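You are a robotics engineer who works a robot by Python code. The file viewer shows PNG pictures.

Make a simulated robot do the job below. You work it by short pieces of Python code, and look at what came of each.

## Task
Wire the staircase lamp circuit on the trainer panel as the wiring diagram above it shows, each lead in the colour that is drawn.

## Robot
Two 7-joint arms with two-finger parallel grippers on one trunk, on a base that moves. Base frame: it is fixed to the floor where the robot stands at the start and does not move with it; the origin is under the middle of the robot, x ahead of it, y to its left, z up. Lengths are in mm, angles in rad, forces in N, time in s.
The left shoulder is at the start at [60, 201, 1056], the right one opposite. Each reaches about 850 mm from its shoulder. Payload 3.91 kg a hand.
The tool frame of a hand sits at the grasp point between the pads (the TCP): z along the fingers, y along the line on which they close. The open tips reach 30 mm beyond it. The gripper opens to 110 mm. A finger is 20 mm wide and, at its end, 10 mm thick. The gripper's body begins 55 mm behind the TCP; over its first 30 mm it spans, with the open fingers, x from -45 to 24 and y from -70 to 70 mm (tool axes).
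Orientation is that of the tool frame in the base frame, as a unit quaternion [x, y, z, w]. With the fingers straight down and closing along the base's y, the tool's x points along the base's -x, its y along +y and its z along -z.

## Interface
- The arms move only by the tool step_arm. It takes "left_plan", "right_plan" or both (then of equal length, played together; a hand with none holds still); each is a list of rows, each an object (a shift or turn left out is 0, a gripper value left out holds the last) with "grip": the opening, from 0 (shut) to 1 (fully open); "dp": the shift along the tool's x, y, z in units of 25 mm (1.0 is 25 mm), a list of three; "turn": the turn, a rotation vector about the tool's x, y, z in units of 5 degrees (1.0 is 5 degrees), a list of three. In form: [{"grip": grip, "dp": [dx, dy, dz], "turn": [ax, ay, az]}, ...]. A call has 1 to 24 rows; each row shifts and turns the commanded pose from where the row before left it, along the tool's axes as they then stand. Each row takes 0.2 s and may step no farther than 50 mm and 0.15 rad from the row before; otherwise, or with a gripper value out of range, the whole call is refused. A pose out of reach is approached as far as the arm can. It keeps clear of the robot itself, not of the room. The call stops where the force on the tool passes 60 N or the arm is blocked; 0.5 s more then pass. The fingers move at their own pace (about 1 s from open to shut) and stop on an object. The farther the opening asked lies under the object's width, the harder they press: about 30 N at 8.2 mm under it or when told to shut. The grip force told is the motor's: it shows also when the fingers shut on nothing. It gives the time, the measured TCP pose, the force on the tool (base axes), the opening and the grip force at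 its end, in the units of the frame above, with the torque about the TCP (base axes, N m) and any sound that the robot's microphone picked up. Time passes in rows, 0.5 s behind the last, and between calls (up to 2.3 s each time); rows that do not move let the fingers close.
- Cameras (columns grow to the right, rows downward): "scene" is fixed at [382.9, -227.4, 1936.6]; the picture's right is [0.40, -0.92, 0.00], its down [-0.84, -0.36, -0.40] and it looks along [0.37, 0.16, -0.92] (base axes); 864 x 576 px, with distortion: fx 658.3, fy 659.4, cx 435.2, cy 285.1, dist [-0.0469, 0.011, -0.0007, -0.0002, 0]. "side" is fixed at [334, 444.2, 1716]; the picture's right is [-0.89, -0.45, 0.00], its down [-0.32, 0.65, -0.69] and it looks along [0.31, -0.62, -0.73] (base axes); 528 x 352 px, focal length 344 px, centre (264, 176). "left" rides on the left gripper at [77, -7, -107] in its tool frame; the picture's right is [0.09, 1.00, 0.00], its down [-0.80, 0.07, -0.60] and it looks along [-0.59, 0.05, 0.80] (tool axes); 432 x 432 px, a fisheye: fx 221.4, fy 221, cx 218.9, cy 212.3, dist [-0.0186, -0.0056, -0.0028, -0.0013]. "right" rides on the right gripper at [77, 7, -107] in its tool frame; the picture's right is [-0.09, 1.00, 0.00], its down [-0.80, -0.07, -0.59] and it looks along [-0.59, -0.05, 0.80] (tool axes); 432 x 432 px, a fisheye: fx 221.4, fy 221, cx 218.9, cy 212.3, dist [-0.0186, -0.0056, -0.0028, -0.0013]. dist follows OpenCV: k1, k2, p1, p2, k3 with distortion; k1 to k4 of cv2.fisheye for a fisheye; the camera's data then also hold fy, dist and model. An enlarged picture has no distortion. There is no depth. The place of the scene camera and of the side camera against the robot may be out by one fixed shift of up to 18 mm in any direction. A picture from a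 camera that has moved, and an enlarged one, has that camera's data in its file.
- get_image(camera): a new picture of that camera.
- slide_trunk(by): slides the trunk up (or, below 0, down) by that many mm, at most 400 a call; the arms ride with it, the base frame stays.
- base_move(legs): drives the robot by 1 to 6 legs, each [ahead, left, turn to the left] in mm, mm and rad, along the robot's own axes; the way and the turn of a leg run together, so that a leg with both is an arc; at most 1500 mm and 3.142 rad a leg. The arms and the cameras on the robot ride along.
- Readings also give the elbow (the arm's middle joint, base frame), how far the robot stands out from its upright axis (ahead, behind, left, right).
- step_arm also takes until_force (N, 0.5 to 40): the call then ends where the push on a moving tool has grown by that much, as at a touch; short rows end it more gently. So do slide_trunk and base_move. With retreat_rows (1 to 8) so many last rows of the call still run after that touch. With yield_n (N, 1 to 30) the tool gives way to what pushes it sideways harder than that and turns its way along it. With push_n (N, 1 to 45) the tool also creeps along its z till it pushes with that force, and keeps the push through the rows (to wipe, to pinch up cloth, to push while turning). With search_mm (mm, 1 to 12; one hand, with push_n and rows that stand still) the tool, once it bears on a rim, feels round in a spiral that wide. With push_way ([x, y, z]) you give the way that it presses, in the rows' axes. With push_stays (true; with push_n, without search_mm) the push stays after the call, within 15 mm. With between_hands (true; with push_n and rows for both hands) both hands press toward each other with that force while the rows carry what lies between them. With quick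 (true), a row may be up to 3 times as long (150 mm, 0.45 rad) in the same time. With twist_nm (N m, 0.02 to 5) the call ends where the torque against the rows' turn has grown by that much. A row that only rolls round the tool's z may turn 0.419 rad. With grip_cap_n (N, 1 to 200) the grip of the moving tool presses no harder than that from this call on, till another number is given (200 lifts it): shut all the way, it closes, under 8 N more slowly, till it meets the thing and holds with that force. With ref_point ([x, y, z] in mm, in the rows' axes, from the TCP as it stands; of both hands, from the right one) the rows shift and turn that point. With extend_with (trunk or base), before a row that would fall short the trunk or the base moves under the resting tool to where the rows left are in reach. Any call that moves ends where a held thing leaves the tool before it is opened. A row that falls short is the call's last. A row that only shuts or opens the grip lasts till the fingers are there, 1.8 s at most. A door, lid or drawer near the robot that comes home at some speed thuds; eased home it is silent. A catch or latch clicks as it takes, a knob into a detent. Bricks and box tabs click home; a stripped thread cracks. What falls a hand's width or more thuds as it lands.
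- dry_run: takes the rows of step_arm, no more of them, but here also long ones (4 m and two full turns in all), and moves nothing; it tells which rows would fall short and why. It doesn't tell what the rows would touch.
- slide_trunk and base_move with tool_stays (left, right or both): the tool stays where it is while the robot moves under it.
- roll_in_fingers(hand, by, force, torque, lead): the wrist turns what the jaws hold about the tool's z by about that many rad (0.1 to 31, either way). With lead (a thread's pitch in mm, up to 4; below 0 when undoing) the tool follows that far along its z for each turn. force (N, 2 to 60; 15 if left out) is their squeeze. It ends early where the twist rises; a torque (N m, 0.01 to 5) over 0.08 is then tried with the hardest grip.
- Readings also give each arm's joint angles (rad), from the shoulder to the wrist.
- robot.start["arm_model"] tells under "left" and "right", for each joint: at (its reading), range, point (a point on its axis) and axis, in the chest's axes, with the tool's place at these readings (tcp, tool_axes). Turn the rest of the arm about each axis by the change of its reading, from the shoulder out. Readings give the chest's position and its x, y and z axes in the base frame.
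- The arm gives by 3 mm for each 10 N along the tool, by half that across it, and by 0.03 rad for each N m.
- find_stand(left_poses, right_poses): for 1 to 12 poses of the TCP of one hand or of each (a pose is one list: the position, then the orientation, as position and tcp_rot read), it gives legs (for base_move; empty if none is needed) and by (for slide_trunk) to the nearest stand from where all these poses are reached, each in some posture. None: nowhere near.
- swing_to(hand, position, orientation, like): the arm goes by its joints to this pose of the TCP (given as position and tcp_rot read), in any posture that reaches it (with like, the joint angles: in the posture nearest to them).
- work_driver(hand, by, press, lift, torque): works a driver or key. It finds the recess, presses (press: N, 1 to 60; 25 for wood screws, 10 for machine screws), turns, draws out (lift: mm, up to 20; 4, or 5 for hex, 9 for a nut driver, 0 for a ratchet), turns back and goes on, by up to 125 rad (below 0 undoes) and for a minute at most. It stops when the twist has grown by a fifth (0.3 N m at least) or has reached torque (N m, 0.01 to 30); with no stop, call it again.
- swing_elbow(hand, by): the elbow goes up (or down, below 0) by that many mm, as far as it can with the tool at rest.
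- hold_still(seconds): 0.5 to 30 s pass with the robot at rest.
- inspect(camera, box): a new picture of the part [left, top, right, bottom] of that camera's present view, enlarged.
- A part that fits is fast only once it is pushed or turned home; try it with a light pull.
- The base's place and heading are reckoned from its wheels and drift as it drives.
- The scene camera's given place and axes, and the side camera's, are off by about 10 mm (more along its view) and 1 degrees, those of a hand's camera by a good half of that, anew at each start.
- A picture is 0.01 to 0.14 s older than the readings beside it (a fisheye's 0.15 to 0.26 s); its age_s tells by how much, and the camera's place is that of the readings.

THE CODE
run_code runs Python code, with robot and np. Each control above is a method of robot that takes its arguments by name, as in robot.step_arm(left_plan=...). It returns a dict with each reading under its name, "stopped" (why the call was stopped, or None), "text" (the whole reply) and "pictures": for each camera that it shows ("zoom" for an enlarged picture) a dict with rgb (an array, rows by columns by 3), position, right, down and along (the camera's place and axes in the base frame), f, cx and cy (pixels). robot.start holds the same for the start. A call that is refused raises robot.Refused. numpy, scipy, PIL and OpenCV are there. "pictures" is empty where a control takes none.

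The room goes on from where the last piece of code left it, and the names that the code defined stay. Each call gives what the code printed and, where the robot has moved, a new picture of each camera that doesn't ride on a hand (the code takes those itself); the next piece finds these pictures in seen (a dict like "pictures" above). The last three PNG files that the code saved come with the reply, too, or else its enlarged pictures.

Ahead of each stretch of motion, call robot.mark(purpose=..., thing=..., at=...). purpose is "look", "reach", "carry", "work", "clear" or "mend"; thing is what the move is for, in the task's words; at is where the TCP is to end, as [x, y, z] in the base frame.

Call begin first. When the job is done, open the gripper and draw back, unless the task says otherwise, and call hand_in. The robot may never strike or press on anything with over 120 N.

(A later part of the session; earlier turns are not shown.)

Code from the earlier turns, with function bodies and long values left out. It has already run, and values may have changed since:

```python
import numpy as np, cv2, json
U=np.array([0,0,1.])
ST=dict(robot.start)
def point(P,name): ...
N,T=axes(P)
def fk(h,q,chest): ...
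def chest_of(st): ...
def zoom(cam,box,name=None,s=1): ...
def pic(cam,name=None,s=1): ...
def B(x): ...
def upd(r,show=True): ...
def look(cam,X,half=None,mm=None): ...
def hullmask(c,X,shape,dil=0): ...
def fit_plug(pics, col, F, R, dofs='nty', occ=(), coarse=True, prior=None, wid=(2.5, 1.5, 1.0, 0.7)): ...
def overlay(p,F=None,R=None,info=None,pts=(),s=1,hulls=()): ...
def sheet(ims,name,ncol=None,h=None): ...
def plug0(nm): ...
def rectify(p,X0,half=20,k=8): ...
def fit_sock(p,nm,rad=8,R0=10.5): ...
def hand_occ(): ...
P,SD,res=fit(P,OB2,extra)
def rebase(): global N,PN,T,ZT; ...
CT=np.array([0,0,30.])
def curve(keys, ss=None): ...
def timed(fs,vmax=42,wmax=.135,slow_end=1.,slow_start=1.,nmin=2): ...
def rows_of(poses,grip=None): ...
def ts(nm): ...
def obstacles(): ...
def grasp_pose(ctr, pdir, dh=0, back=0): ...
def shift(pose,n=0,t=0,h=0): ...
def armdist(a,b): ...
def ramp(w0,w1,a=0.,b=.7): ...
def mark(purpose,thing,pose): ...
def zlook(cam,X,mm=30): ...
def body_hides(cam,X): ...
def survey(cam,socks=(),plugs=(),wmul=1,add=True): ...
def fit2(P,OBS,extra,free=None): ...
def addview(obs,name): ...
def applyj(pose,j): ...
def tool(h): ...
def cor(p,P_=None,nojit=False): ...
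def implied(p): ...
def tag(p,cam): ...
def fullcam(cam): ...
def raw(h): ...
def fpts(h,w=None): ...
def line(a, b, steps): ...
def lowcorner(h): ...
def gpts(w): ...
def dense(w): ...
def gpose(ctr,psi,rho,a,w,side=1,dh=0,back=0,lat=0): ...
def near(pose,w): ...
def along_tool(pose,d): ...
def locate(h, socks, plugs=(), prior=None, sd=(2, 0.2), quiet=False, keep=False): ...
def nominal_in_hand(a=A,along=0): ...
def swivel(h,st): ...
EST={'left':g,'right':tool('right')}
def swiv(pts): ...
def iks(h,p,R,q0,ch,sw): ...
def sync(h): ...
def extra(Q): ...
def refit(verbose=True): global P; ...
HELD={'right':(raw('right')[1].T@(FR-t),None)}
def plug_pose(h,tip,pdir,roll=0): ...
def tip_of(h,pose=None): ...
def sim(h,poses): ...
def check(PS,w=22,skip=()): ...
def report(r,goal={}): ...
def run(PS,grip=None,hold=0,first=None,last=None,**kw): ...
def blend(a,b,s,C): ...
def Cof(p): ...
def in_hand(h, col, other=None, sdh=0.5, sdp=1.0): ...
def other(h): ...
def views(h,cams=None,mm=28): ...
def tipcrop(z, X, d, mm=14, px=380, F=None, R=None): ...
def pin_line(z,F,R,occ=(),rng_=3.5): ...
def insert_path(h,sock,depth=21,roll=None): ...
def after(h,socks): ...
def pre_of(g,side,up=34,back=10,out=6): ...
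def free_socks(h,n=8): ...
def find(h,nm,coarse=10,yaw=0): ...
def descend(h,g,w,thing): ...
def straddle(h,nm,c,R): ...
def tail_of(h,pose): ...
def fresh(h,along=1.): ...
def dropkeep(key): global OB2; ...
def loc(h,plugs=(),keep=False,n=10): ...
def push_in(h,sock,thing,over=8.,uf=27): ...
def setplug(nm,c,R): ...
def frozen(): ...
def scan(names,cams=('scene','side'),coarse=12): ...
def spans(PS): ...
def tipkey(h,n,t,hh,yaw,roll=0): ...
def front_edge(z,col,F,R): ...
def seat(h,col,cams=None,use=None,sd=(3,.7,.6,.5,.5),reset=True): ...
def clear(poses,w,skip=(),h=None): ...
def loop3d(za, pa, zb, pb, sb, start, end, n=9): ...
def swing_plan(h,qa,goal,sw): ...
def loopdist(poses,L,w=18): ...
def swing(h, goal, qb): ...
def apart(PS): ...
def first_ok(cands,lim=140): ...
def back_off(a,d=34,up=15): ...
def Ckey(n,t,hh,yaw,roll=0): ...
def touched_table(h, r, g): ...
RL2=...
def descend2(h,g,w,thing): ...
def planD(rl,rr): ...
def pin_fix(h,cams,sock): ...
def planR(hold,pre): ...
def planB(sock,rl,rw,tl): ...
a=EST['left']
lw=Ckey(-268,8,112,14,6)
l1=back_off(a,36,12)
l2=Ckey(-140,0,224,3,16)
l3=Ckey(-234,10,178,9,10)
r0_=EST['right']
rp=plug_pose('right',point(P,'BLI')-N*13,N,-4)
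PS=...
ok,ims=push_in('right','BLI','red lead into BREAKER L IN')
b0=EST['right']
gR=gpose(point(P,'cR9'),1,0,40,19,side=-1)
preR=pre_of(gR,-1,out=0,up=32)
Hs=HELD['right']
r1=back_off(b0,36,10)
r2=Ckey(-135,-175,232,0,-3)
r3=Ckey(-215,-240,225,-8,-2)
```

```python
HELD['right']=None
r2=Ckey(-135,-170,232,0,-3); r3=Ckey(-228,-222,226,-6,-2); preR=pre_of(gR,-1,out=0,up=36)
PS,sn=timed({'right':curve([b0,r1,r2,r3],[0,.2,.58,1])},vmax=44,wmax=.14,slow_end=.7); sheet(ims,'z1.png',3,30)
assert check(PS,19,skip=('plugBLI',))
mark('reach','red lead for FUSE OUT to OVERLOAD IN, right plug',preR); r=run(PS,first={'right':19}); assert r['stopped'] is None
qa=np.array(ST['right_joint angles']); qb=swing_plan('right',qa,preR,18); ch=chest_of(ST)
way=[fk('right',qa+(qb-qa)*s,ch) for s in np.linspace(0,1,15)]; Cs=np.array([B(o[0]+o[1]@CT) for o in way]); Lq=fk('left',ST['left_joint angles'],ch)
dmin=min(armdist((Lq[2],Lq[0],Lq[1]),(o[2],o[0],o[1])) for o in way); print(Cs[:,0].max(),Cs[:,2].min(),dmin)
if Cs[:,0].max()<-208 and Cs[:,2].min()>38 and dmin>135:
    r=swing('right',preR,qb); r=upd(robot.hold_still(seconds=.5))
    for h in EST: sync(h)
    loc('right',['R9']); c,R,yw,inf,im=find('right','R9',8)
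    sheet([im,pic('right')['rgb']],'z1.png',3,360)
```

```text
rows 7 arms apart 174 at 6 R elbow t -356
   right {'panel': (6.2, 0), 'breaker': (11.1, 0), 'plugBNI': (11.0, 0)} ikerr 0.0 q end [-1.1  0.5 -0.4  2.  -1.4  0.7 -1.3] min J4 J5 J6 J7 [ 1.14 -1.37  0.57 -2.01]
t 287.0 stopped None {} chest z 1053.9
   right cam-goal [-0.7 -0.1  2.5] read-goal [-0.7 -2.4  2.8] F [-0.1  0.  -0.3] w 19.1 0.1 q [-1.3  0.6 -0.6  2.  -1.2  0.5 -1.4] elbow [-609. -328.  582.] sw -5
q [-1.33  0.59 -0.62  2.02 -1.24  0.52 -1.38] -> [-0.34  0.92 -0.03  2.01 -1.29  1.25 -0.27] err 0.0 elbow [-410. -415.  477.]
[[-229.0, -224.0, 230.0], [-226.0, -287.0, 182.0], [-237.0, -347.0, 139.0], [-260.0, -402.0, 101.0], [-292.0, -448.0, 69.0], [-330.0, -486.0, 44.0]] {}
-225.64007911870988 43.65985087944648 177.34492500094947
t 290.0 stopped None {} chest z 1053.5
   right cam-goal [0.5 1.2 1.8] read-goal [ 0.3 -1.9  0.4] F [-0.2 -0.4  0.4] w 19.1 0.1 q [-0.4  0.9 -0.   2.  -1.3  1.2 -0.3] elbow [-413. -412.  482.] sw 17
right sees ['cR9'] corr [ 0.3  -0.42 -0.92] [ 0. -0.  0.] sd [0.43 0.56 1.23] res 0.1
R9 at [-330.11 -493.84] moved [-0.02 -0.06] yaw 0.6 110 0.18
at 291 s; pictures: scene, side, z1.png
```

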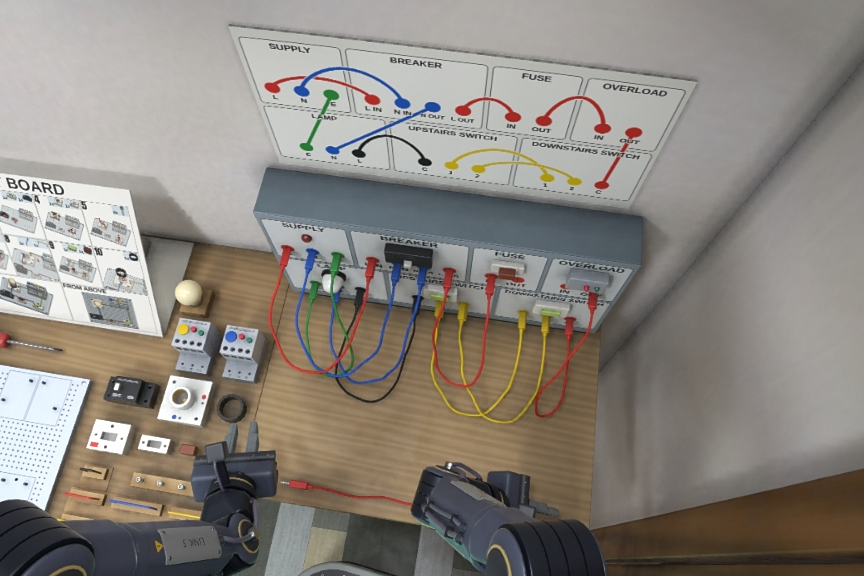

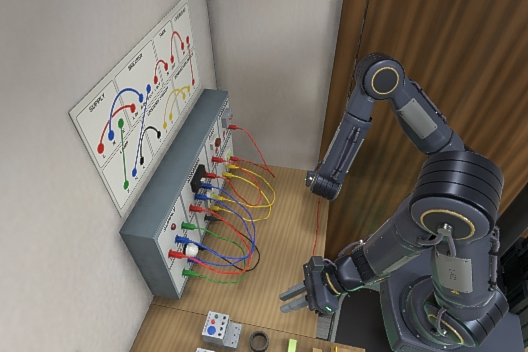

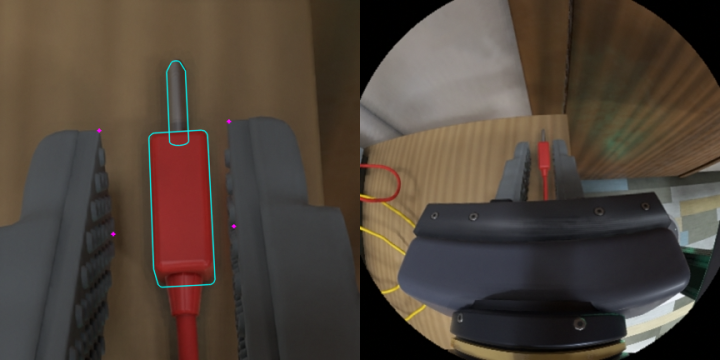

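```python
g=gpose(c,1,0,40,19,side=-1); r=descend('right',g,19,'red lead for FUSE OUT to OVERLOAD IN, right plug'); ims=[straddle('right','R9',c,R)]
assert touched_table('right',r,g); sheet(ims,'z1.png',1,260)
fresh('right',2); a=EST['right']; l0=EST['left']
gL=gpose(point(P,'cL9')+T*2,-2,0,40,19); pre=pre_of(gL,1,out=0,up=32)
def planR2(hold,pre):
    up=blend(a,hold,.08,Cof(a)+U*24+T*5+N*4)
    return first_ok([lambda d=d:timed({'right':curve([a,up,hold,hold],[0,.22,.85,1+d]),'left':curve([l0,l0,pre],[0,.2+d,1+d])},vmax=34,wmax=.135,slow_end=1.3) for d in (.02,.15,.3)])
for n_,t_,yw_,rl in ((-225,-445,-8,0),(-225,-445,-4,-6),(-215,-448,-10,4),(-225,-445,-2,-10)):
    hold=tipkey('right',n_,t_,58,yw_,rl); PS=planR2(hold,pre); print(yw_,rl,'span',round(np.linalg.norm(tail_of('right',hold)-point(P,'cL9')+T*23)),check(PS,19))
```

```text
{'table(fing)': (-4.0, 14)}
t 293.6 stopped stopped in row 13 (right hand): the force on the tool changed by as much as was asked; the commanded pose now lies on the row's line, as far along as the tool got {} chest z 1053.5
   right cam-goal [-0.6 -1.4  4.2] read-goal [ 0.2 -1.9  4.8] F [-0.2 -0.7 -0.3] w 19.1 0.1 q [-0.3  1.  -0.1  2.  -1.4  1.2 -0.2] elbow [-393. -407.  453.] sw 15
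seen off [0.2 0.9] 110 0.27
stop height 0.2 0.8
rows 18 arms apart 155 at 18 R elbow t -518
   right {'table(fing)': (-0.6, 0)} ikerr 1.3 q end [ 0.   0.7  0.   2.4 -2.8  0.9 -0.5] min J4 J5 J6 J7 [ 2.   -2.84  0.86 -0.47]
   left {} ikerr 0.0 q end [-0.6  1.1 -0.1  1.8 -0.8  1.3 -0.2] min J4 J5 J6 J7 [ 1.84 -2.3   0.86 -0.48]
-8 0 span 349 True
rows 19 arms apart 157 at 19 R elbow t -510
   right {'table(fing)': (-0.6, 0)} ikerr 1.0 q end [-0.   0.7 -0.   2.4 -2.8  0.9 -0.6] min J4 J5 J6 J7 [ 2.   -2.84  0.87 -0.57]
   left {} ikerr 0.0 q end [-0.6  1.1 -0.1  1.8 -0.8  1.3 -0.2] min J4 J5 J6 J7 [ 1.84 -2.3   0.86 -0.48]
-4 -6 span 353 True
rows 18 arms apart 158 at 18 R elbow t -535
   right {'table(fing)': (-0.6, 0)} ikerr 2.0 q end [ 0.1  0.7  0.1  2.4 -2.8  0.8 -0.5] min J4 J5 J6 J7 [ 2.   -2.84  0.84 -0.46]
   left {} ikerr 0.0 q end [-0.6  1.1 -0.1  1.8 -0.8  1.3 -0.2] min J4 J5 J6 J7 [ 1.84 -2.3   0.86 -0.48]
-10 4 span 352 False
rows 19 arms apart 158 at 19 R elbow t -497
   right {'table(fing)': (-0.6, 0)} ikerr 0.4 q end [-0.1  0.7 -0.1  2.4 -2.8  0.9 -0.6] min J4 J5 J6 J7 [ 2.   -2.84  0.89 -0.61]
   left {} ikerr 0.0 q end [-0.6  1.1 -0.1  1.8 -0.8  1.3 -0.2] min J4 J5 J6 J7 [ 1.84 -2.3   0.86 -0.48]
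-2 -10 span 355 True
at 294 s; pictures: scene, side, z1.png
```

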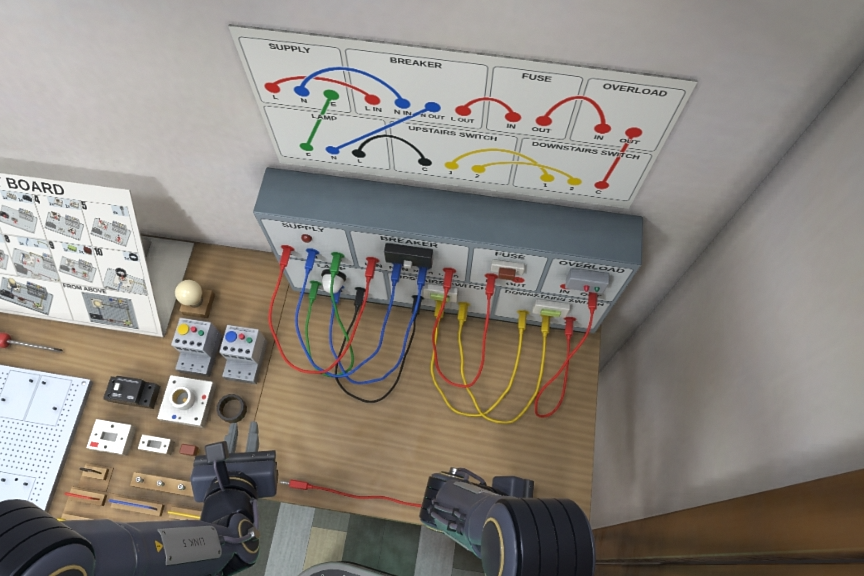

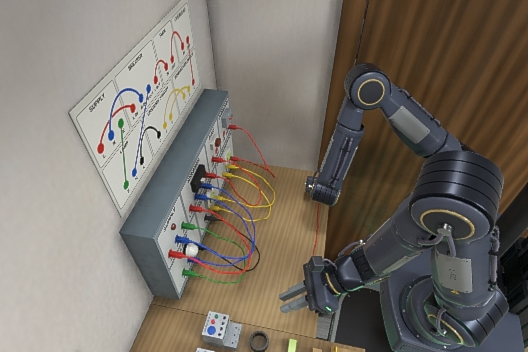

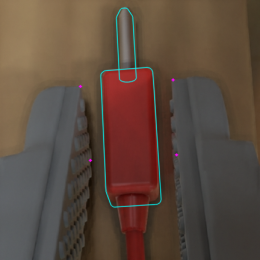

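```python
for n_,t_,hh,yw_,rl in ((-215,-445,60,-14,-8),(-215,-440,80,-12,-8),(-210,-440,70,-10,-14),(-205,-445,70,-18,-6)):
    hold=tipkey('right',n_,t_,hh,yw_,rl); PS=planR2(hold,pre); print(n_,t_,hh,yw_,rl,'span',round(np.linalg.norm(tail_of('right',hold)-point(P,'cL9')+T*23)),check(PS,19))
sheet(ims,'z1.png',1,30)
```

```text
rows 19 arms apart 138 at 19 R elbow t -456
   right {'table(fing)': (-0.6, 0)} ikerr 0.0 q end [-0.3  0.7 -0.1  2.4 -2.5  0.9 -0.6] min J4 J5 J6 J7 [ 2.   -2.51  0.91 -0.56]
   left {} ikerr 0.0 q end [-0.6  1.1 -0.1  1.8 -0.8  1.3 -0.2] min J4 J5 J6 J7 [ 1.84 -2.3   0.86 -0.48]
-215 -445 60 -14 -8 span 346 True
rows 19 arms apart 129 at 19 R elbow t -460
   right {'table(fing)': (-0.6, 0)} ikerr 0.0 q end [-0.3  0.6 -0.1  2.4 -2.5  0.8 -0.6] min J4 J5 J6 J7 [ 2.   -2.49  0.85 -0.61]
   left {} ikerr 0.0 q end [-0.6  1.1 -0.1  1.8 -0.8  1.3 -0.2] min J4 J5 J6 J7 [ 1.84 -2.3   0.86 -0.48]
-215 -440 80 -12 -8 span 346 False
rows 21 arms apart 132 at 21 R elbow t -452
   right {'table(fing)': (-0.6, 0)} ikerr 0.0 q end [-0.3  0.7 -0.1  2.3 -2.5  0.9 -0.7] min J4 J5 J6 J7 [ 2.   -2.46  0.91 -0.71]
   left {} ikerr 0.0 q end [-0.6  1.1 -0.1  1.8 -0.8  1.3 -0.2] min J4 J5 J6 J7 [ 1.84 -2.3   0.86 -0.48]
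-210 -440 70 -10 -14 span 347 True
rows 20 arms apart 129 at 20 R elbow t -451
   right {'table(fing)': (-0.6, 0)} ikerr 0.0 q end [-0.3  0.7 -0.1  2.3 -2.4  0.9 -0.6] min J4 J5 J6 J7 [ 2.   -2.39  0.87 -0.57]
   left {} ikerr 0.0 q end [-0.6  1.1 -0.1  1.8 -0.8  1.3 -0.2] min J4 J5 J6 J7 [ 1.84 -2.3   0.86 -0.48]
-205 -445 70 -18 -6 span 346 False
at 294 s; pictures: scene, side, z1.png
```

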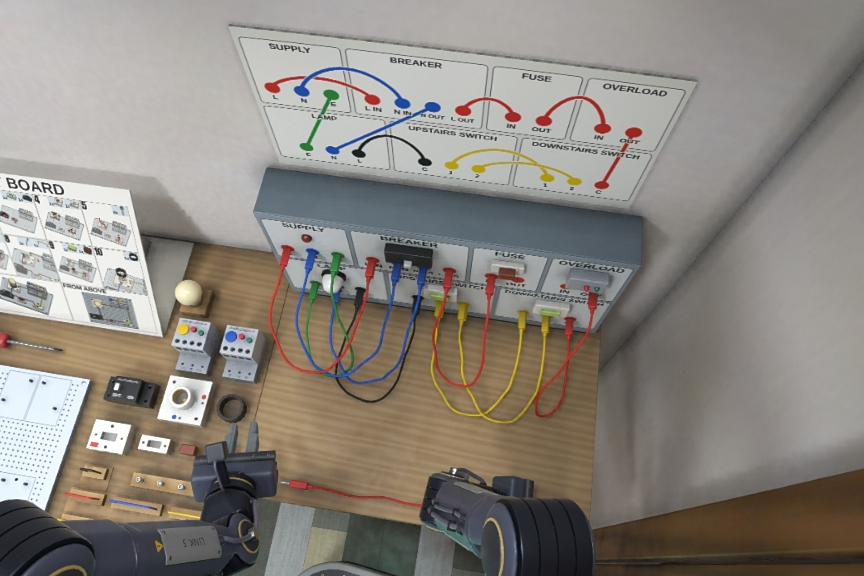

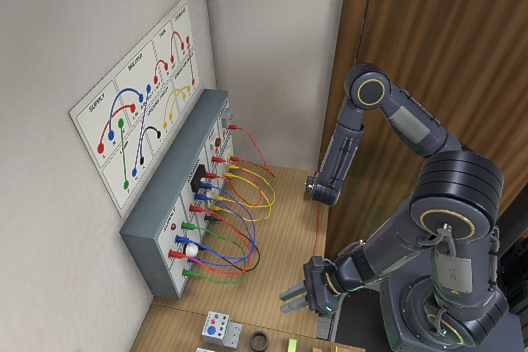

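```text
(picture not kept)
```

```python
hold=tipkey('right',-218,-448,56,-13,-7); PS=planR2(hold,pre); print('span',round(np.linalg.norm(tail_of('right',hold)-point(P,'cL9')+T*23))); sheet(ims,'z1.png',1,30)
if check(PS,19) and len(PS['left'])<=22:
    mark('carry','red lead for FUSE OUT to OVERLOAD IN',hold); r=run(PS,first={'right':0},hold=2)
    loc('left',[]); c,R,yw,inf,im=find('left','L9',16)
    sheet([im,pic('left')['rgb'],pic('right')['rgb']],'z1.png',3,360)
```

```text
span 348
rows 18 arms apart 145 at 18 R elbow t -464
   right {'table(fing)': (-0.6, 0)} ikerr 0.0 q end [-0.2  0.7 -0.1  2.4 -2.6  0.9 -0.5] min J4 J5 J6 J7 [ 2.   -2.59  0.91 -0.52]
   left {} ikerr 0.0 q end [-0.6  1.1 -0.1  1.8 -0.8  1.3 -0.2] min J4 J5 J6 J7 [ 1.84 -2.3   0.86 -0.48]
t 298.6 stopped None {'left_mean force': [-0.26, 0.07, 0.14], 'right_mean force': [0.12, -0.18, -0.21]} chest z 1053.8
   right cam-goal [-1.1 -0.7 -0.7] read-goal [-1.3 -2.2  1.1] F [-0.   0.2 -0.5] w 10.9 30.3 q [-0.3  0.7 -0.2  2.4 -2.6  0.9 -0.5] elbow [-456. -450.  512.] sw 13
   left cam-goal [ 0.6 -1.1 -0.1] read-goal [-0.7 -2.   1.1] F [-0.5 -0.3  0.5] w 19.0 0.1 q [-0.6  1.1 -0.1  1.8 -0.8  1.3 -0.2] elbow [-391. -136.  470.] sw -11
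left sees [] corr [-0.32  0.54  0.05] [0. 0. 0.] sd [1.3 1.3 1.3] res None
L9 at [-330.04  -66.47] moved [0.12 6.05] yaw 1.2 108 0.13
at 299 s; pictures: scene, side, z1.png
```

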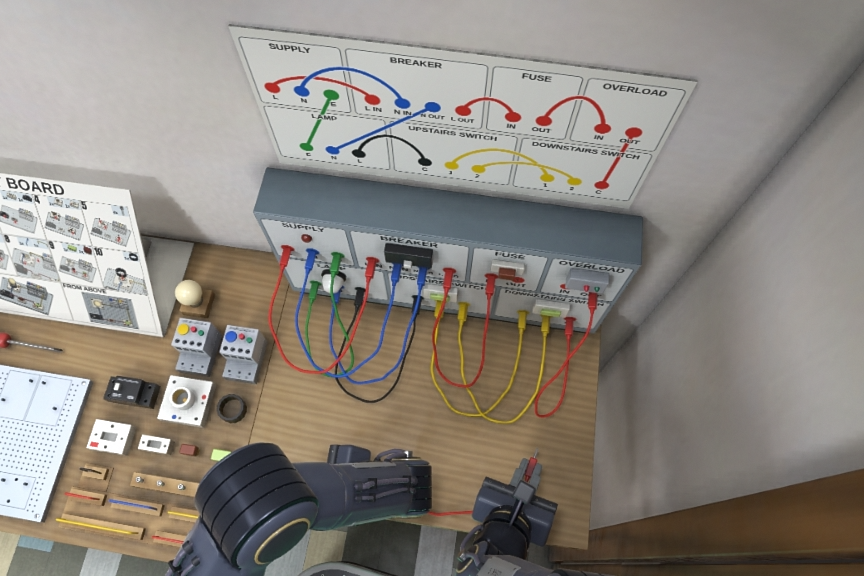

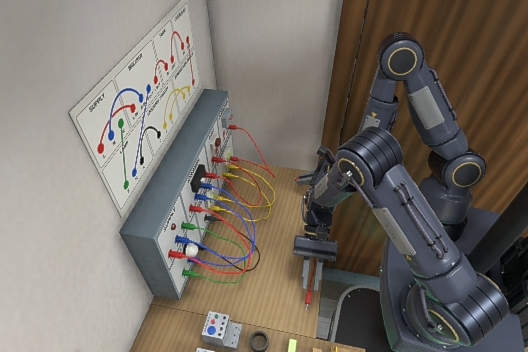

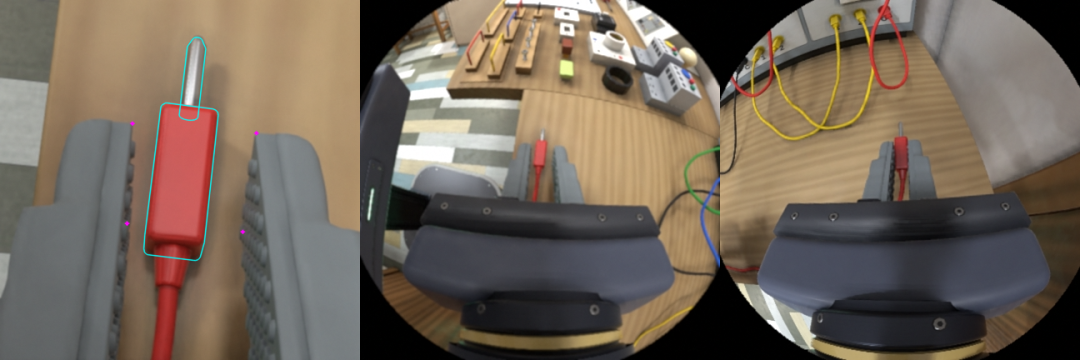

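```python
g=gpose(c,.5,0,40,19,back=.5); print(apart({'left':[EST['left'],shift(g,h=17),g]}))
r=descend('left',g,19,'red lead for FUSE OUT to OVERLOAD IN, left plug'); ims=[straddle('left','L9',c,R)]
assert touched_table('left',r,g); sheet(ims,'z1.png',2,260)
fresh('left',2); l0=EST['left']; r0_=EST['right']; fresh('right',1)
for rr in (-8,-15,-22):
    rp=plug_pose('right',point(P,'OI')-N*13,N,rr); ss=sim('right',line(r0_,rp,np.linspace(0,1,10))); print('OI',rr,ss[-1][0].round(2),B(ss[-1][2][3]).round(),clear([plug_pose('right',point(P,'OI')+N*18,N,rr)],19))
for rl in (0,-10,-20):
    lp=plug_pose('left',point(P,'FO')-N*13,N,rl); ss=sim('left',line(l0,lp,np.linspace(0,1,14))); print('FO',rl,ss[-1][0].round(2),round(ss[-1][1],1),B(ss[-1][2][3]).round(),clear([plug_pose('left',point(P,'FO')+N*18,N,rl)],19))
    for rw in (tipkey('right',-200,-500,215,0,-8),tipkey('right',-200,-510,150,-5,-5),tipkey('right',-230,-520,120,-15,-5)):
        s2=sim('right',line(r0_,rw,np.linspace(0,1,8)))[-1]; print('    ',round(armdist((ss[-1][2],*lp),(s2[2],*rw))),s2[0].round(2),B(s2[2][3]).round(),clear([rw],19))
```

```text
144.15586435406817
{'table(fing)': (-4.0, 13)}
t 301.3 stopped stopped in row 11 (left hand): the force on the tool changed by as much as was asked; the commanded pose now lies on the row's line, as far along as the tool got {} chest z 1053.8
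   left cam-goal [0.8 1.5 5.1] read-goal [-0.3 -1.2  4.7] F [0.8 0.9 2.7] w 19.0 0.1 q [-0.6  1.1 -0.1  1.9 -0.8  1.2 -0.2] elbow [-381. -146.  453.] sw -10
seen off [-0.02 -1.55] 108 0.22
stop height 1.1 0.7
OI -8 [-0.29  0.62 -0.23  1.61 -1.31  0.22 -2.13] [-481. -463.  532.] {'panel': (7.1, 0), 'overload': (8.1, 0), 'olbtn': (11.0, 0), 'plugOO': (12.9, 0)}
OI -15 [-0.32  0.64 -0.22  1.62 -1.52  0.31 -1.99] [-477. -456.  531.] {'panel': (7.1, 0), 'overload': (6.7, 0), 'olbtn': (9.4, 0), 'plugOO': (13.4, 0)}
OI -22 [-0.34  0.66 -0.21  1.62 -1.65  0.42 -1.94] [-472. -448.  529.] {'panel': (7.1, 0), 'overload': (5.7, 0), 'olbtn': (8.5, 0), 'plugOO': (13.8, 0)}
FO 0 [-0.73  1.07 -0.12  1.12 -1.14  0.8  -1.7 ] 0.0 [-411. -155.  476.] {'panel': (8.1, 0), 'fuse': (12.6, 0), 'plugFI': (9.9, 0)}
     144 [-0.9   0.17 -1.    2.23 -2.64  0.1  -0.9 ] [-636. -474.  583.] {}
     184 [-0.12  0.29 -0.26  2.29 -2.84  0.37 -0.66] [-579. -509.  563.] {}
     213 [-0.23  0.39 -0.34  2.39 -2.71  0.59 -0.57] [-549. -493.  559.] {}
FO -10 [-0.71  1.01 -0.13  1.22 -1.19  0.64 -1.53] 0.0 [-412. -138.  488.] {'panel': (8.1, 0), 'fuse': (11.7, 0), 'plugFI': (7.5, 0)}
     160 [-0.9   0.17 -1.    2.23 -2.64  0.1  -0.9 ] [-636. -474.  583.] {}
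     195 [-0.12  0.29 -0.26  2.29 -2.84  0.37 -0.66] [-579. -509.  563.] {}
     221 [-0.23  0.39 -0.34  2.39 -2.71  0.59 -0.57] [-549. -493.  559.] {}
FO -20 [-0.69  0.96 -0.15  1.32 -1.3   0.48 -1.29] 0.0 [-413. -123.  497.] {'panel': (8.1, 0), 'fuse': (10.4, 0), 'plugFI': (6.8, 0)}
     176 [-0.9   0.17 -1.    2.23 -2.64  0.1  -0.9 ] [-636. -474.  583.] {}
     205 [-0.12  0.29 -0.26  2.29 -2.84  0.37 -0.66] [-579. -509.  563.] {}
     229 [-0.23  0.39 -0.34  2.39 -2.71  0.59 -0.57] [-549. -493.  559.] {}
at 301 s; pictures: scene, side, z1.png
```

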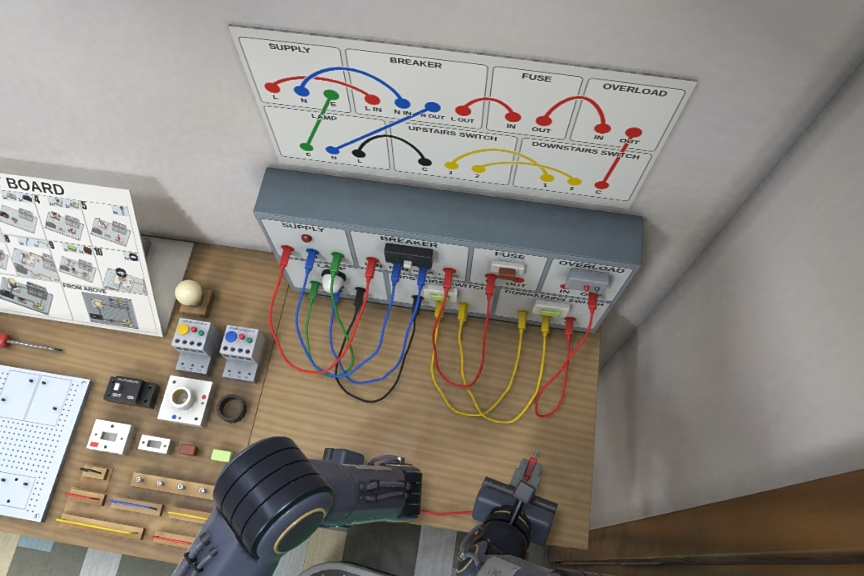

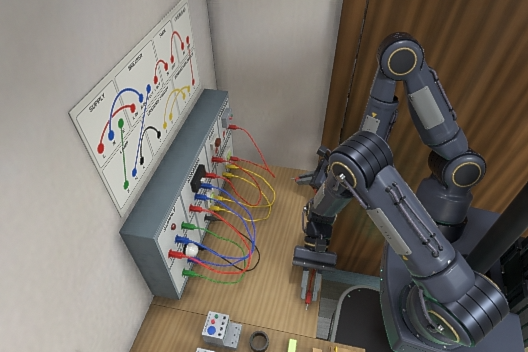

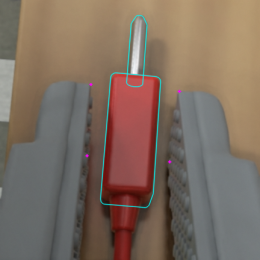

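```python
lp=plug_pose('left',point(P,'FO')-N*13,N,-9); l1=blend(l0,lp,.07,Cof(l0)+U*24-T*5+N*5); l2=tipkey('left',-255,-105,105,42,-4); l3=tipkey('left',-190,-255,200,6,-9); l4=tipkey('left',-85,-366,214,0,-9)
rw=tipkey('right',-222,-478,125,-8,-10)
PS=first_ok([lambda d=d:timed({'left':curve([l0,l1,l2,l3,l4,lp],[0,.1,.34,.62,.85,1]),'right':curve([r0_,r0_,rw,rw],[0,.18+d,.62+d,1])},vmax=42,wmax=.135,slow_end=2) for d in (0,.1)])
print(spans(PS)); sheet(ims,'z1.png',1,30)
if check(PS) and len(PS['left'])<=21:
    mark('carry','red lead into FUSE OUT',lp); r=run(PS,first={'left':0},hold=min(4,24-len(PS['left'])))
    loc('left',n=2); ims=seat('left','red',('left','side','scene')); print(B(point(P,'FO')))
    sheet(ims,'z1.png',6,240); sheet([pic('left')['rgb'],pic('right')['rgb']],'z2.png')
```

```text
[355, 352, 345, 336, 328, 321, 314, 307, 298, 286, 273, 256, 232, 208, 190, 183, 192, 211, 227, 238, 242]
rows 20 arms apart 138 at 4 R elbow t -477
   left {'panel': (13.0, 20), 'table(fing)': (-0.6, 0)} ikerr 0.0 q end [-0.7  1.  -0.1  1.2 -1.2  0.7 -1.5] min J4 J5 J6 J7 [ 1.21 -1.53  0.65 -1.54]
   right {} ikerr 0.0 q end [-0.3  0.4 -0.3  2.4 -2.6  0.6 -0.7] min J4 J5 J6 J7 [ 2.37 -2.62  0.62 -0.71]
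t 307.5 stopped None {'left_mean force': [-0.08, -0.11, -0.11], 'right_mean force': [0.08, -0.11, -0.24]} chest z 1053.8
   left cam-goal [2.  2.7 0.3] read-goal [1.6 1.1 1. ] F [ 0.2 -0.1 -0.6] w 11.0 29.9 q [-0.6  1.   0.1  1.2 -1.3  0.7 -1.5] elbow [-394. -119.  480.] sw -19
   right cam-goal [-1.8 -1.4  0. ] read-goal [-0.  -2.7  1.2] F [-0.5  0.2  0.4] w 10.9 30.3 q [-0.3  0.4 -0.3  2.4 -2.6  0.6 -0.7] elbow [-548. -483.  559.] sw 14
left sees ['FO', 'OI'] corr [-0.86 -1.7  -0.01] [-0. -0. -0.] sd [0.49 0.28 0.63] res 0.1
left [('left', [0.35, 0.2], 0.72), ('side', [0.75, -0.1], 0.61), ('scene', [1.2, 0.1], 0.74)]
  seat [-0.47  0.33 -0.9 ] rot [-0.   0.   0.3] res 2.8 tip at [ -14.38 -374.6   204.54]
[   0.   -376.12  204.78]
at 307 s; pictures: scene, side, z1.png, z2.png
```

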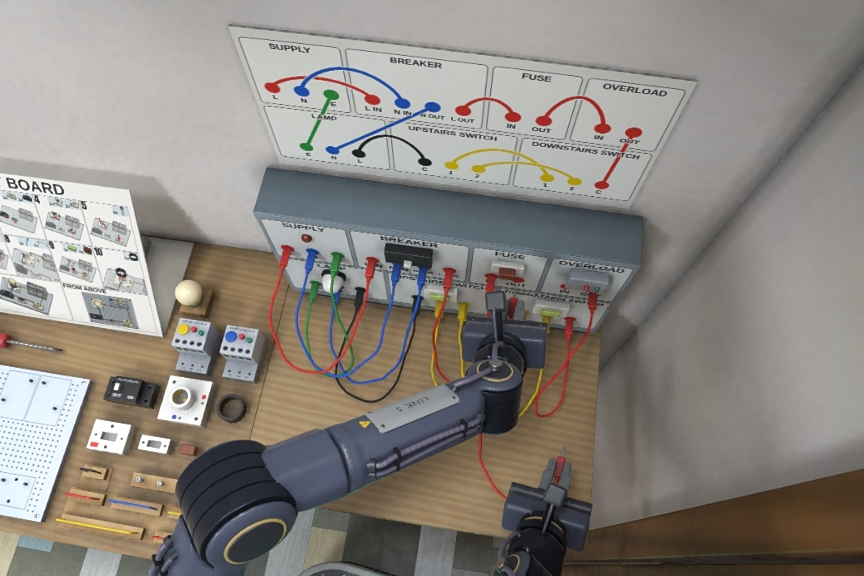

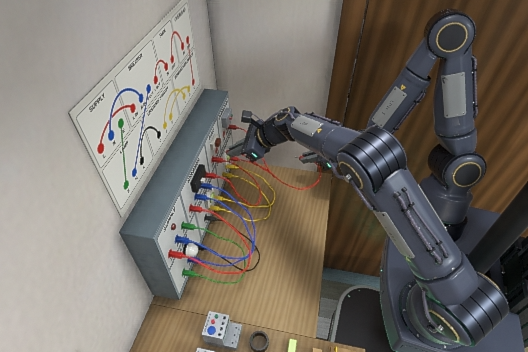

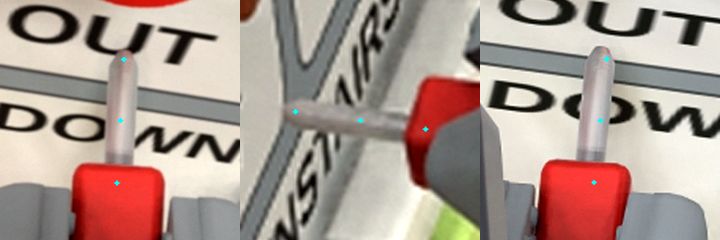

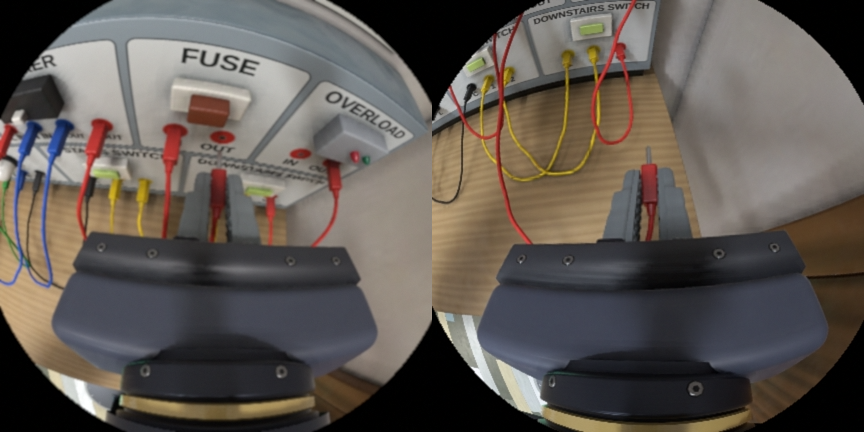

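```python
r=upd(robot.hold_still(seconds=.5))
for h in EST: sync(h)
loc('left',n=2); ims=seat('left','red',('left','side','scene')); print(B(point(P,'FO')))
S=point(P,'FO'); ring=[S+10.5*(T*np.cos(a)+U*np.sin(a)) for a in np.linspace(0,2*np.pi,16,endpoint=False)]+[S]
f,r_=HELD['left']; t,Rt=tool('left'); F=t+Rt@f; Rp=Rt@r_; ims=[]
for cam in ('left','side','right','scene'):
    z=look(cam,S-N*14,mm=26); im=overlay(z,F,Rp,pts=ring); H=im.shape[0]; w0=(im.shape[1]-H)//2; ims.append(im[:,w0:w0+H])
sheet(ims,'z1.png',4,380)
```

```text
left sees ['FO', 'OI'] corr [-0.22 -0.65 -0.02] [ 0.  0. -0.] sd [0.49 0.28 0.63] res 0.1
left [('left', [0.3, 0.2], 0.72), ('side', [0.2, -0.2], 0.61), ('scene', [0.25, 0.1], 0.73)]
  seat [-0.62  0.25 -0.53] rot [-0.  -0.1  0.3] res 1.0 tip at [ -14.03 -373.75  205.05]
[   0.   -376.12  204.78]
at 308 s; pictures: scene, side, z1.png
```

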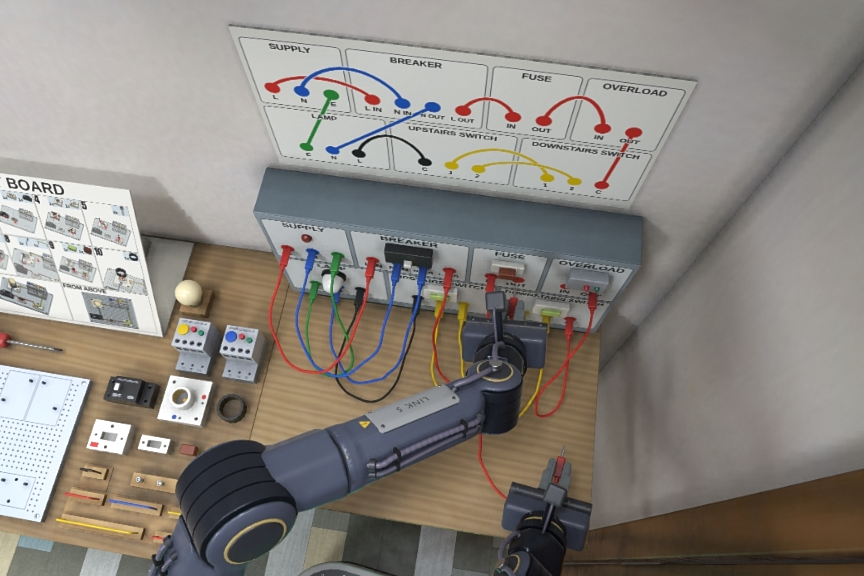

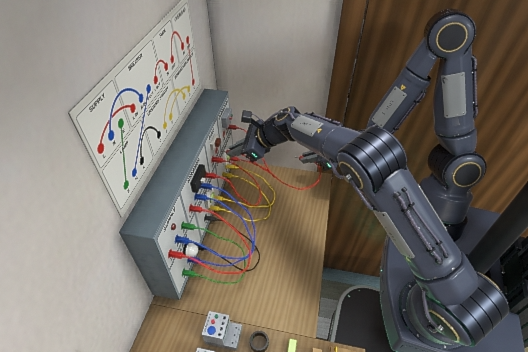

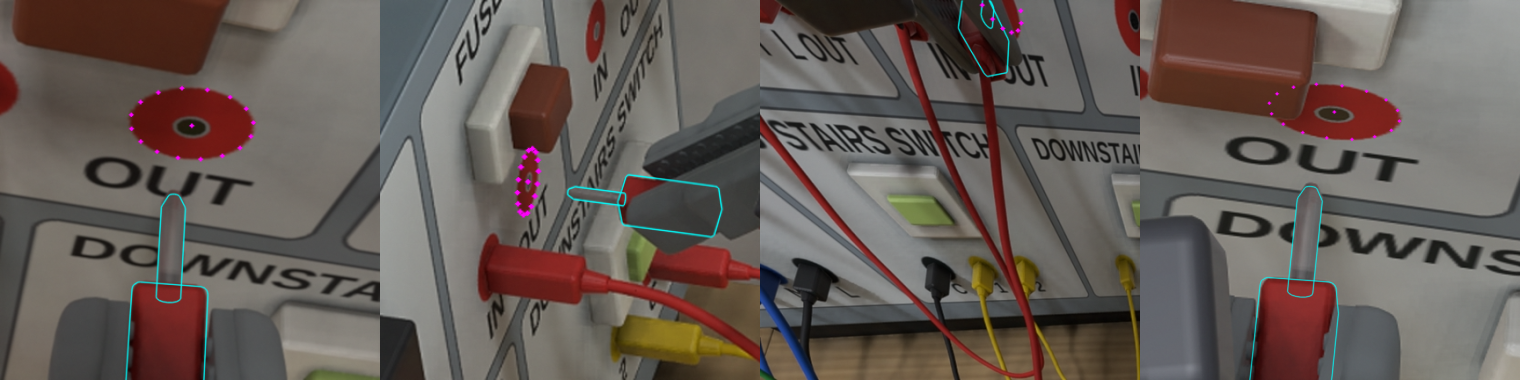

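```python
ok,ims=push_in('left','FO','red lead into FUSE OUT'); sheet(ims,'z1.png')
```

```text
t 311.3 stopped None {'heard': 'snap'} chest z 1053.8
   left cam-goal [-1.   0.2  1. ] read-goal [-0.5 -1.1  0.5] F [-3.   1.1 -0.3] w 11.0 29.5 q [-0.6  1.1  0.1  1.1 -1.3  0.7 -1.6] elbow [-378. -121.  462.] sw -21
HOME
at 311 s; pictures: scene, side, z1.png
```

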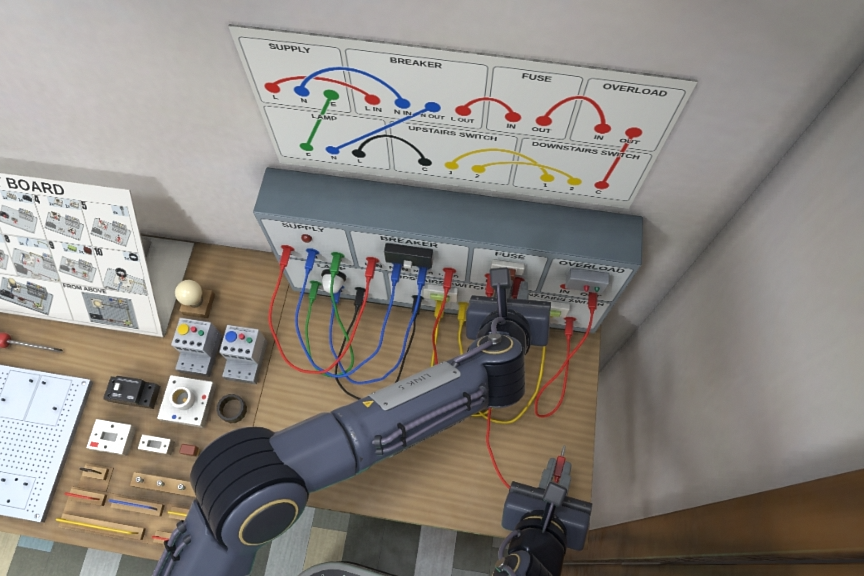

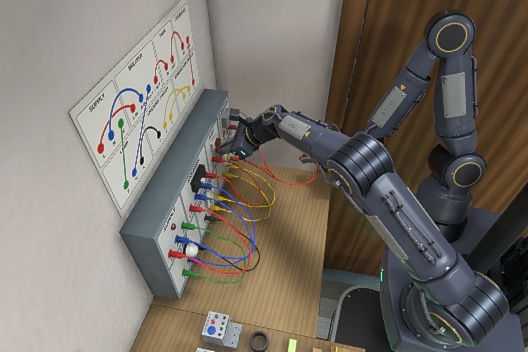

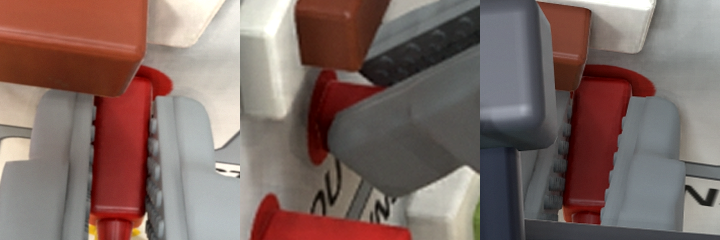

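```python
HELD['left']=None
a=EST['left']; lw=Ckey(-275,-140,205,6,4); l1=back_off(a,36,12); l2=Ckey(-135,-340,232,0,-7); l3=Ckey(-228,-235,225,3,-1)
r0_=EST['right']; rp=plug_pose('right',point(P,'OI')-N*13,N,-16); r1=tipkey('right',-185,-464,198,-3,-15); r2=tipkey('right',-72,-452,210,0,-16)
PS=first_ok([lambda d=d:timed({'left':curve([a,l1,l2,l3,lw,lw],[0,.12,.33,.56,.85,1+d]),'right':curve([r0_,r0_,r1,r2,rp],[0,.2+d,.52+d,.8+d,1+d])},vmax=40,wmax=.13,slow_end=2) for d in (0,.1,.2,.3)])
sheet(ims,'z1.png',3,30); print(loopdist(PS['right'],RL2,11))
if check(PS,19,skip=('plugFO',)):
    mark('carry','red lead into OVERLOAD IN',rp); r=run(PS,grip={'left':ramp(19,60,.4,.8)},first={'left':19},hold=5)
    loc('right',n=1); ims=seat('right','red',('right','side','scene')); print(B(point(P,'OI')))
    S=point(P,'OI'); ring=[S+10.5*(T*np.cos(a)+U*np.sin(a)) for a in np.linspace(0,2*np.pi,16,endpoint=False)]+[S]
    f,r_=HELD['right']; t,Rt=tool('right'); F=t+Rt@f; Rp=Rt@r_; ims=[]
    for cam in ('right','side','scene'):
        z=look(cam,S-N*14,mm=26); im=overlay(z,F,Rp,pts=ring); H=im.shape[0]; w0=(im.shape[1]-H)//2; ims.append(im[:,w0:w0+H])
    sheet(ims+[pic('right')['rgb']],'z1.png',4,380)
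```

```text
[99, 99, 99, 99, 99, 99, 100, 103, 108, 111, 99, 77, 56, 37, 29, 27, 26]
rows 16 arms apart 160 at 6 R elbow t -482
   left {'panel': (5.9, 0), 'fuse': (10.5, 0), 'plugFI': (7.2, 0)} ikerr 0.0 q end [-0.5  0.3  0.3  2.3 -1.6  1.  -1.1] min J4 J5 J6 J7 [ 1.08 -1.55  0.74 -1.63]
   right {'panel': (13.0, 16)} ikerr 0.0 q end [-0.3  0.6 -0.2  1.6 -1.6  0.3 -2. ] min J4 J5 J6 J7 [ 1.62 -2.6   0.34 -1.98]
t 316.2 stopped None {'left_mean force': [0.02, 0.08, -0.33], 'right_mean force': [0.19, -0.27, 0.16]} chest z 1054.3
   left cam-goal [-0.1  0.2 -0.3] read-goal [-1.2 -1.6 -0. ] F [0.2 1.  0.5] w 60.0 0.1 q [-0.8  0.3 -0.   2.3 -1.5  1.  -1.1] elbow [-536.   30.  581.] sw -15
   right cam-goal [-2.7 -0.8  1.9] read-goal [-2.4 -1.8  1.4] F [-0.7 -1.1  0.6] w 10.9 30.2 q [-0.5  0.7 -0.5  1.6 -1.4  0.2 -2. ] elbow [-480. -417.  542.] sw 3
right sees ['OI'] corr [ 0.69 -0.78 -1.18] [-0.    0.   -0.01] sd [0.81 0.28 1.06] res 0.1
right [('right', [-0.0, 0.0], 0.77), ('side', [-0.3, 0.0], 0.61), ('scene', [-0.05, -0.1], 0.8)]
  seat [-0.65 -0.02 -0.28] rot [ 0.  -0.1 -0. ] res 0.4 tip at [ -16.59 -453.85  206.14]
[  -0.   -452.13  204.78]
at 316 s; pictures: scene, side, z1.png
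```

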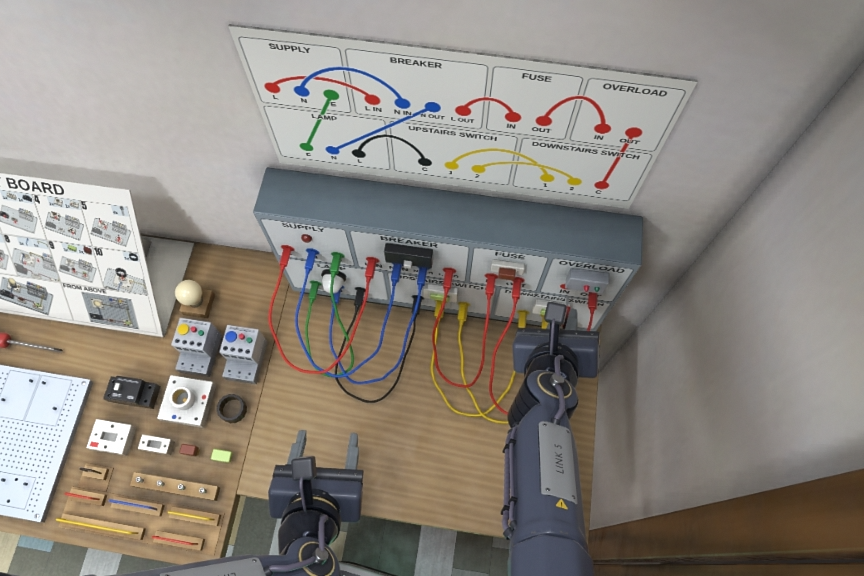

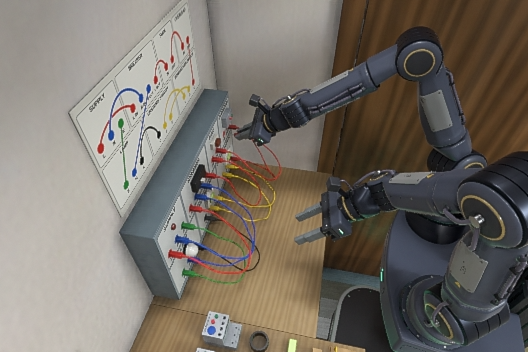

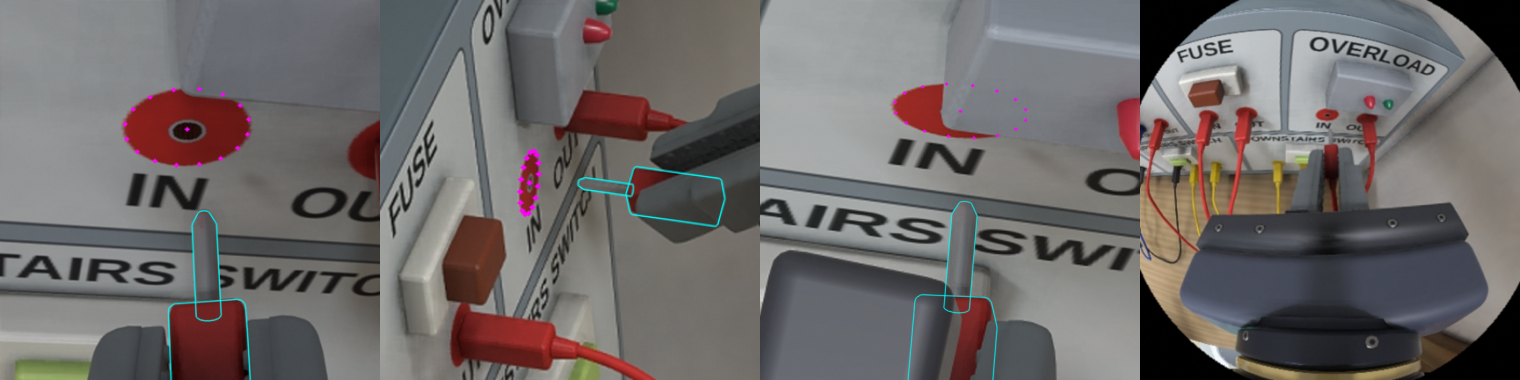

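```python
ps,at=insert_path('right','OI'); print(clear([at(18)],11),clear([at(18)],19),robot.dry_run(right_plan=rows_of(ps))['text'])
ok,ims=push_in('right','OI','red lead into OVERLOAD IN'); sheet(ims,'z1.png')
```

```text
{'panel': (5.4, 0), 'overload': (6.7, 0), 'olbtn': (9.6, 0)} {'panel': (5.4, 0), 'overload': (5.8, 0), 'olbtn': (8.3, 0), 'plugOO': (13.4, 0)} every row is in reach
t 319.5 stopped None {'heard': 'snap'} chest z 1054.3
   right cam-goal [0.4 0.6 0.8] read-goal [-0.1 -1.5  0.8] F [-4.3  0.2  1.9] w 10.9 29.4 q [-0.4  0.7 -0.3  1.5 -1.2  0.3 -2.3] elbow [-458. -438.  518.] sw 9
HOME
at 320 s; pictures: scene, side, z1.png
```

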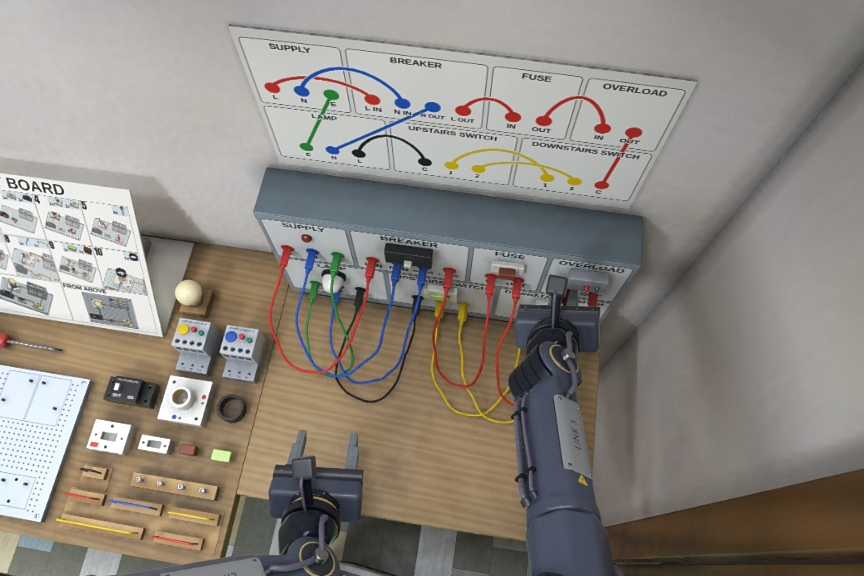

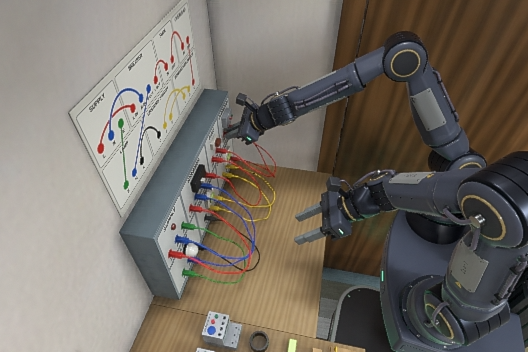

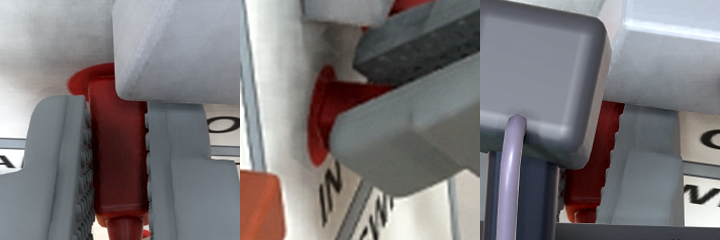

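```python
HELD['right']=None
a=EST['right']; rw=Ckey(-262,-420,215,-6,-14); r1=back_off(a,36,12); r2=Ckey(-140,-440,230,-1,-16)
PS,sn=timed({'right':curve([a,r1,r2,rw],[0,.18,.52,1])},vmax=40,wmax=.13,slow_end=1.3); sheet(ims,'z1.png',3,30)
if check(PS,19,skip=('plugOI',)):
    mark('clear','red lead in OVERLOAD IN',rw); r=run(PS,grip={'right':ramp(19,60,.45,.9)},first={'right':19},hold=2)
    zoom('scene',[225,15,705,215],'z1.png',1.5); zoom('scene',[250,200,640,440],'z2.png',1.6); zoom('side',[150,105,300,305],'z3.png',2.4)
```

```text
rows 9 arms apart 184 at 9 R elbow t -439
   right {'panel': (5.9, 0), 'overload': (6.0, 0), 'olbtn': (8.7, 0), 'plugOO': (13.4, 0)} ikerr 0.0 q end [-1.2  0.3 -0.9  2.3 -1.8  0.5 -1.4] min J4 J5 J6 J7 [ 1.48 -1.83  0.28 -2.21]
t 322.9 stopped None {'left_mean force': [-0.6, 0.02, -0.57], 'right_mean force': [-0.1, -0.01, 0.06]} chest z 1054.0
   right cam-goal [-1.2 -0.8  0.4] read-goal [-1.7 -2.9  1.8] F [ 0.1 -0.8 -0.5] w 59.2 0.1 q [-0.8  0.2 -0.5  2.3 -1.8  0.6 -1.5] elbow [-636. -475.  580.] sw 16
at 323 s; pictures: scene, side, z1.png, z2.png, z3.png
```

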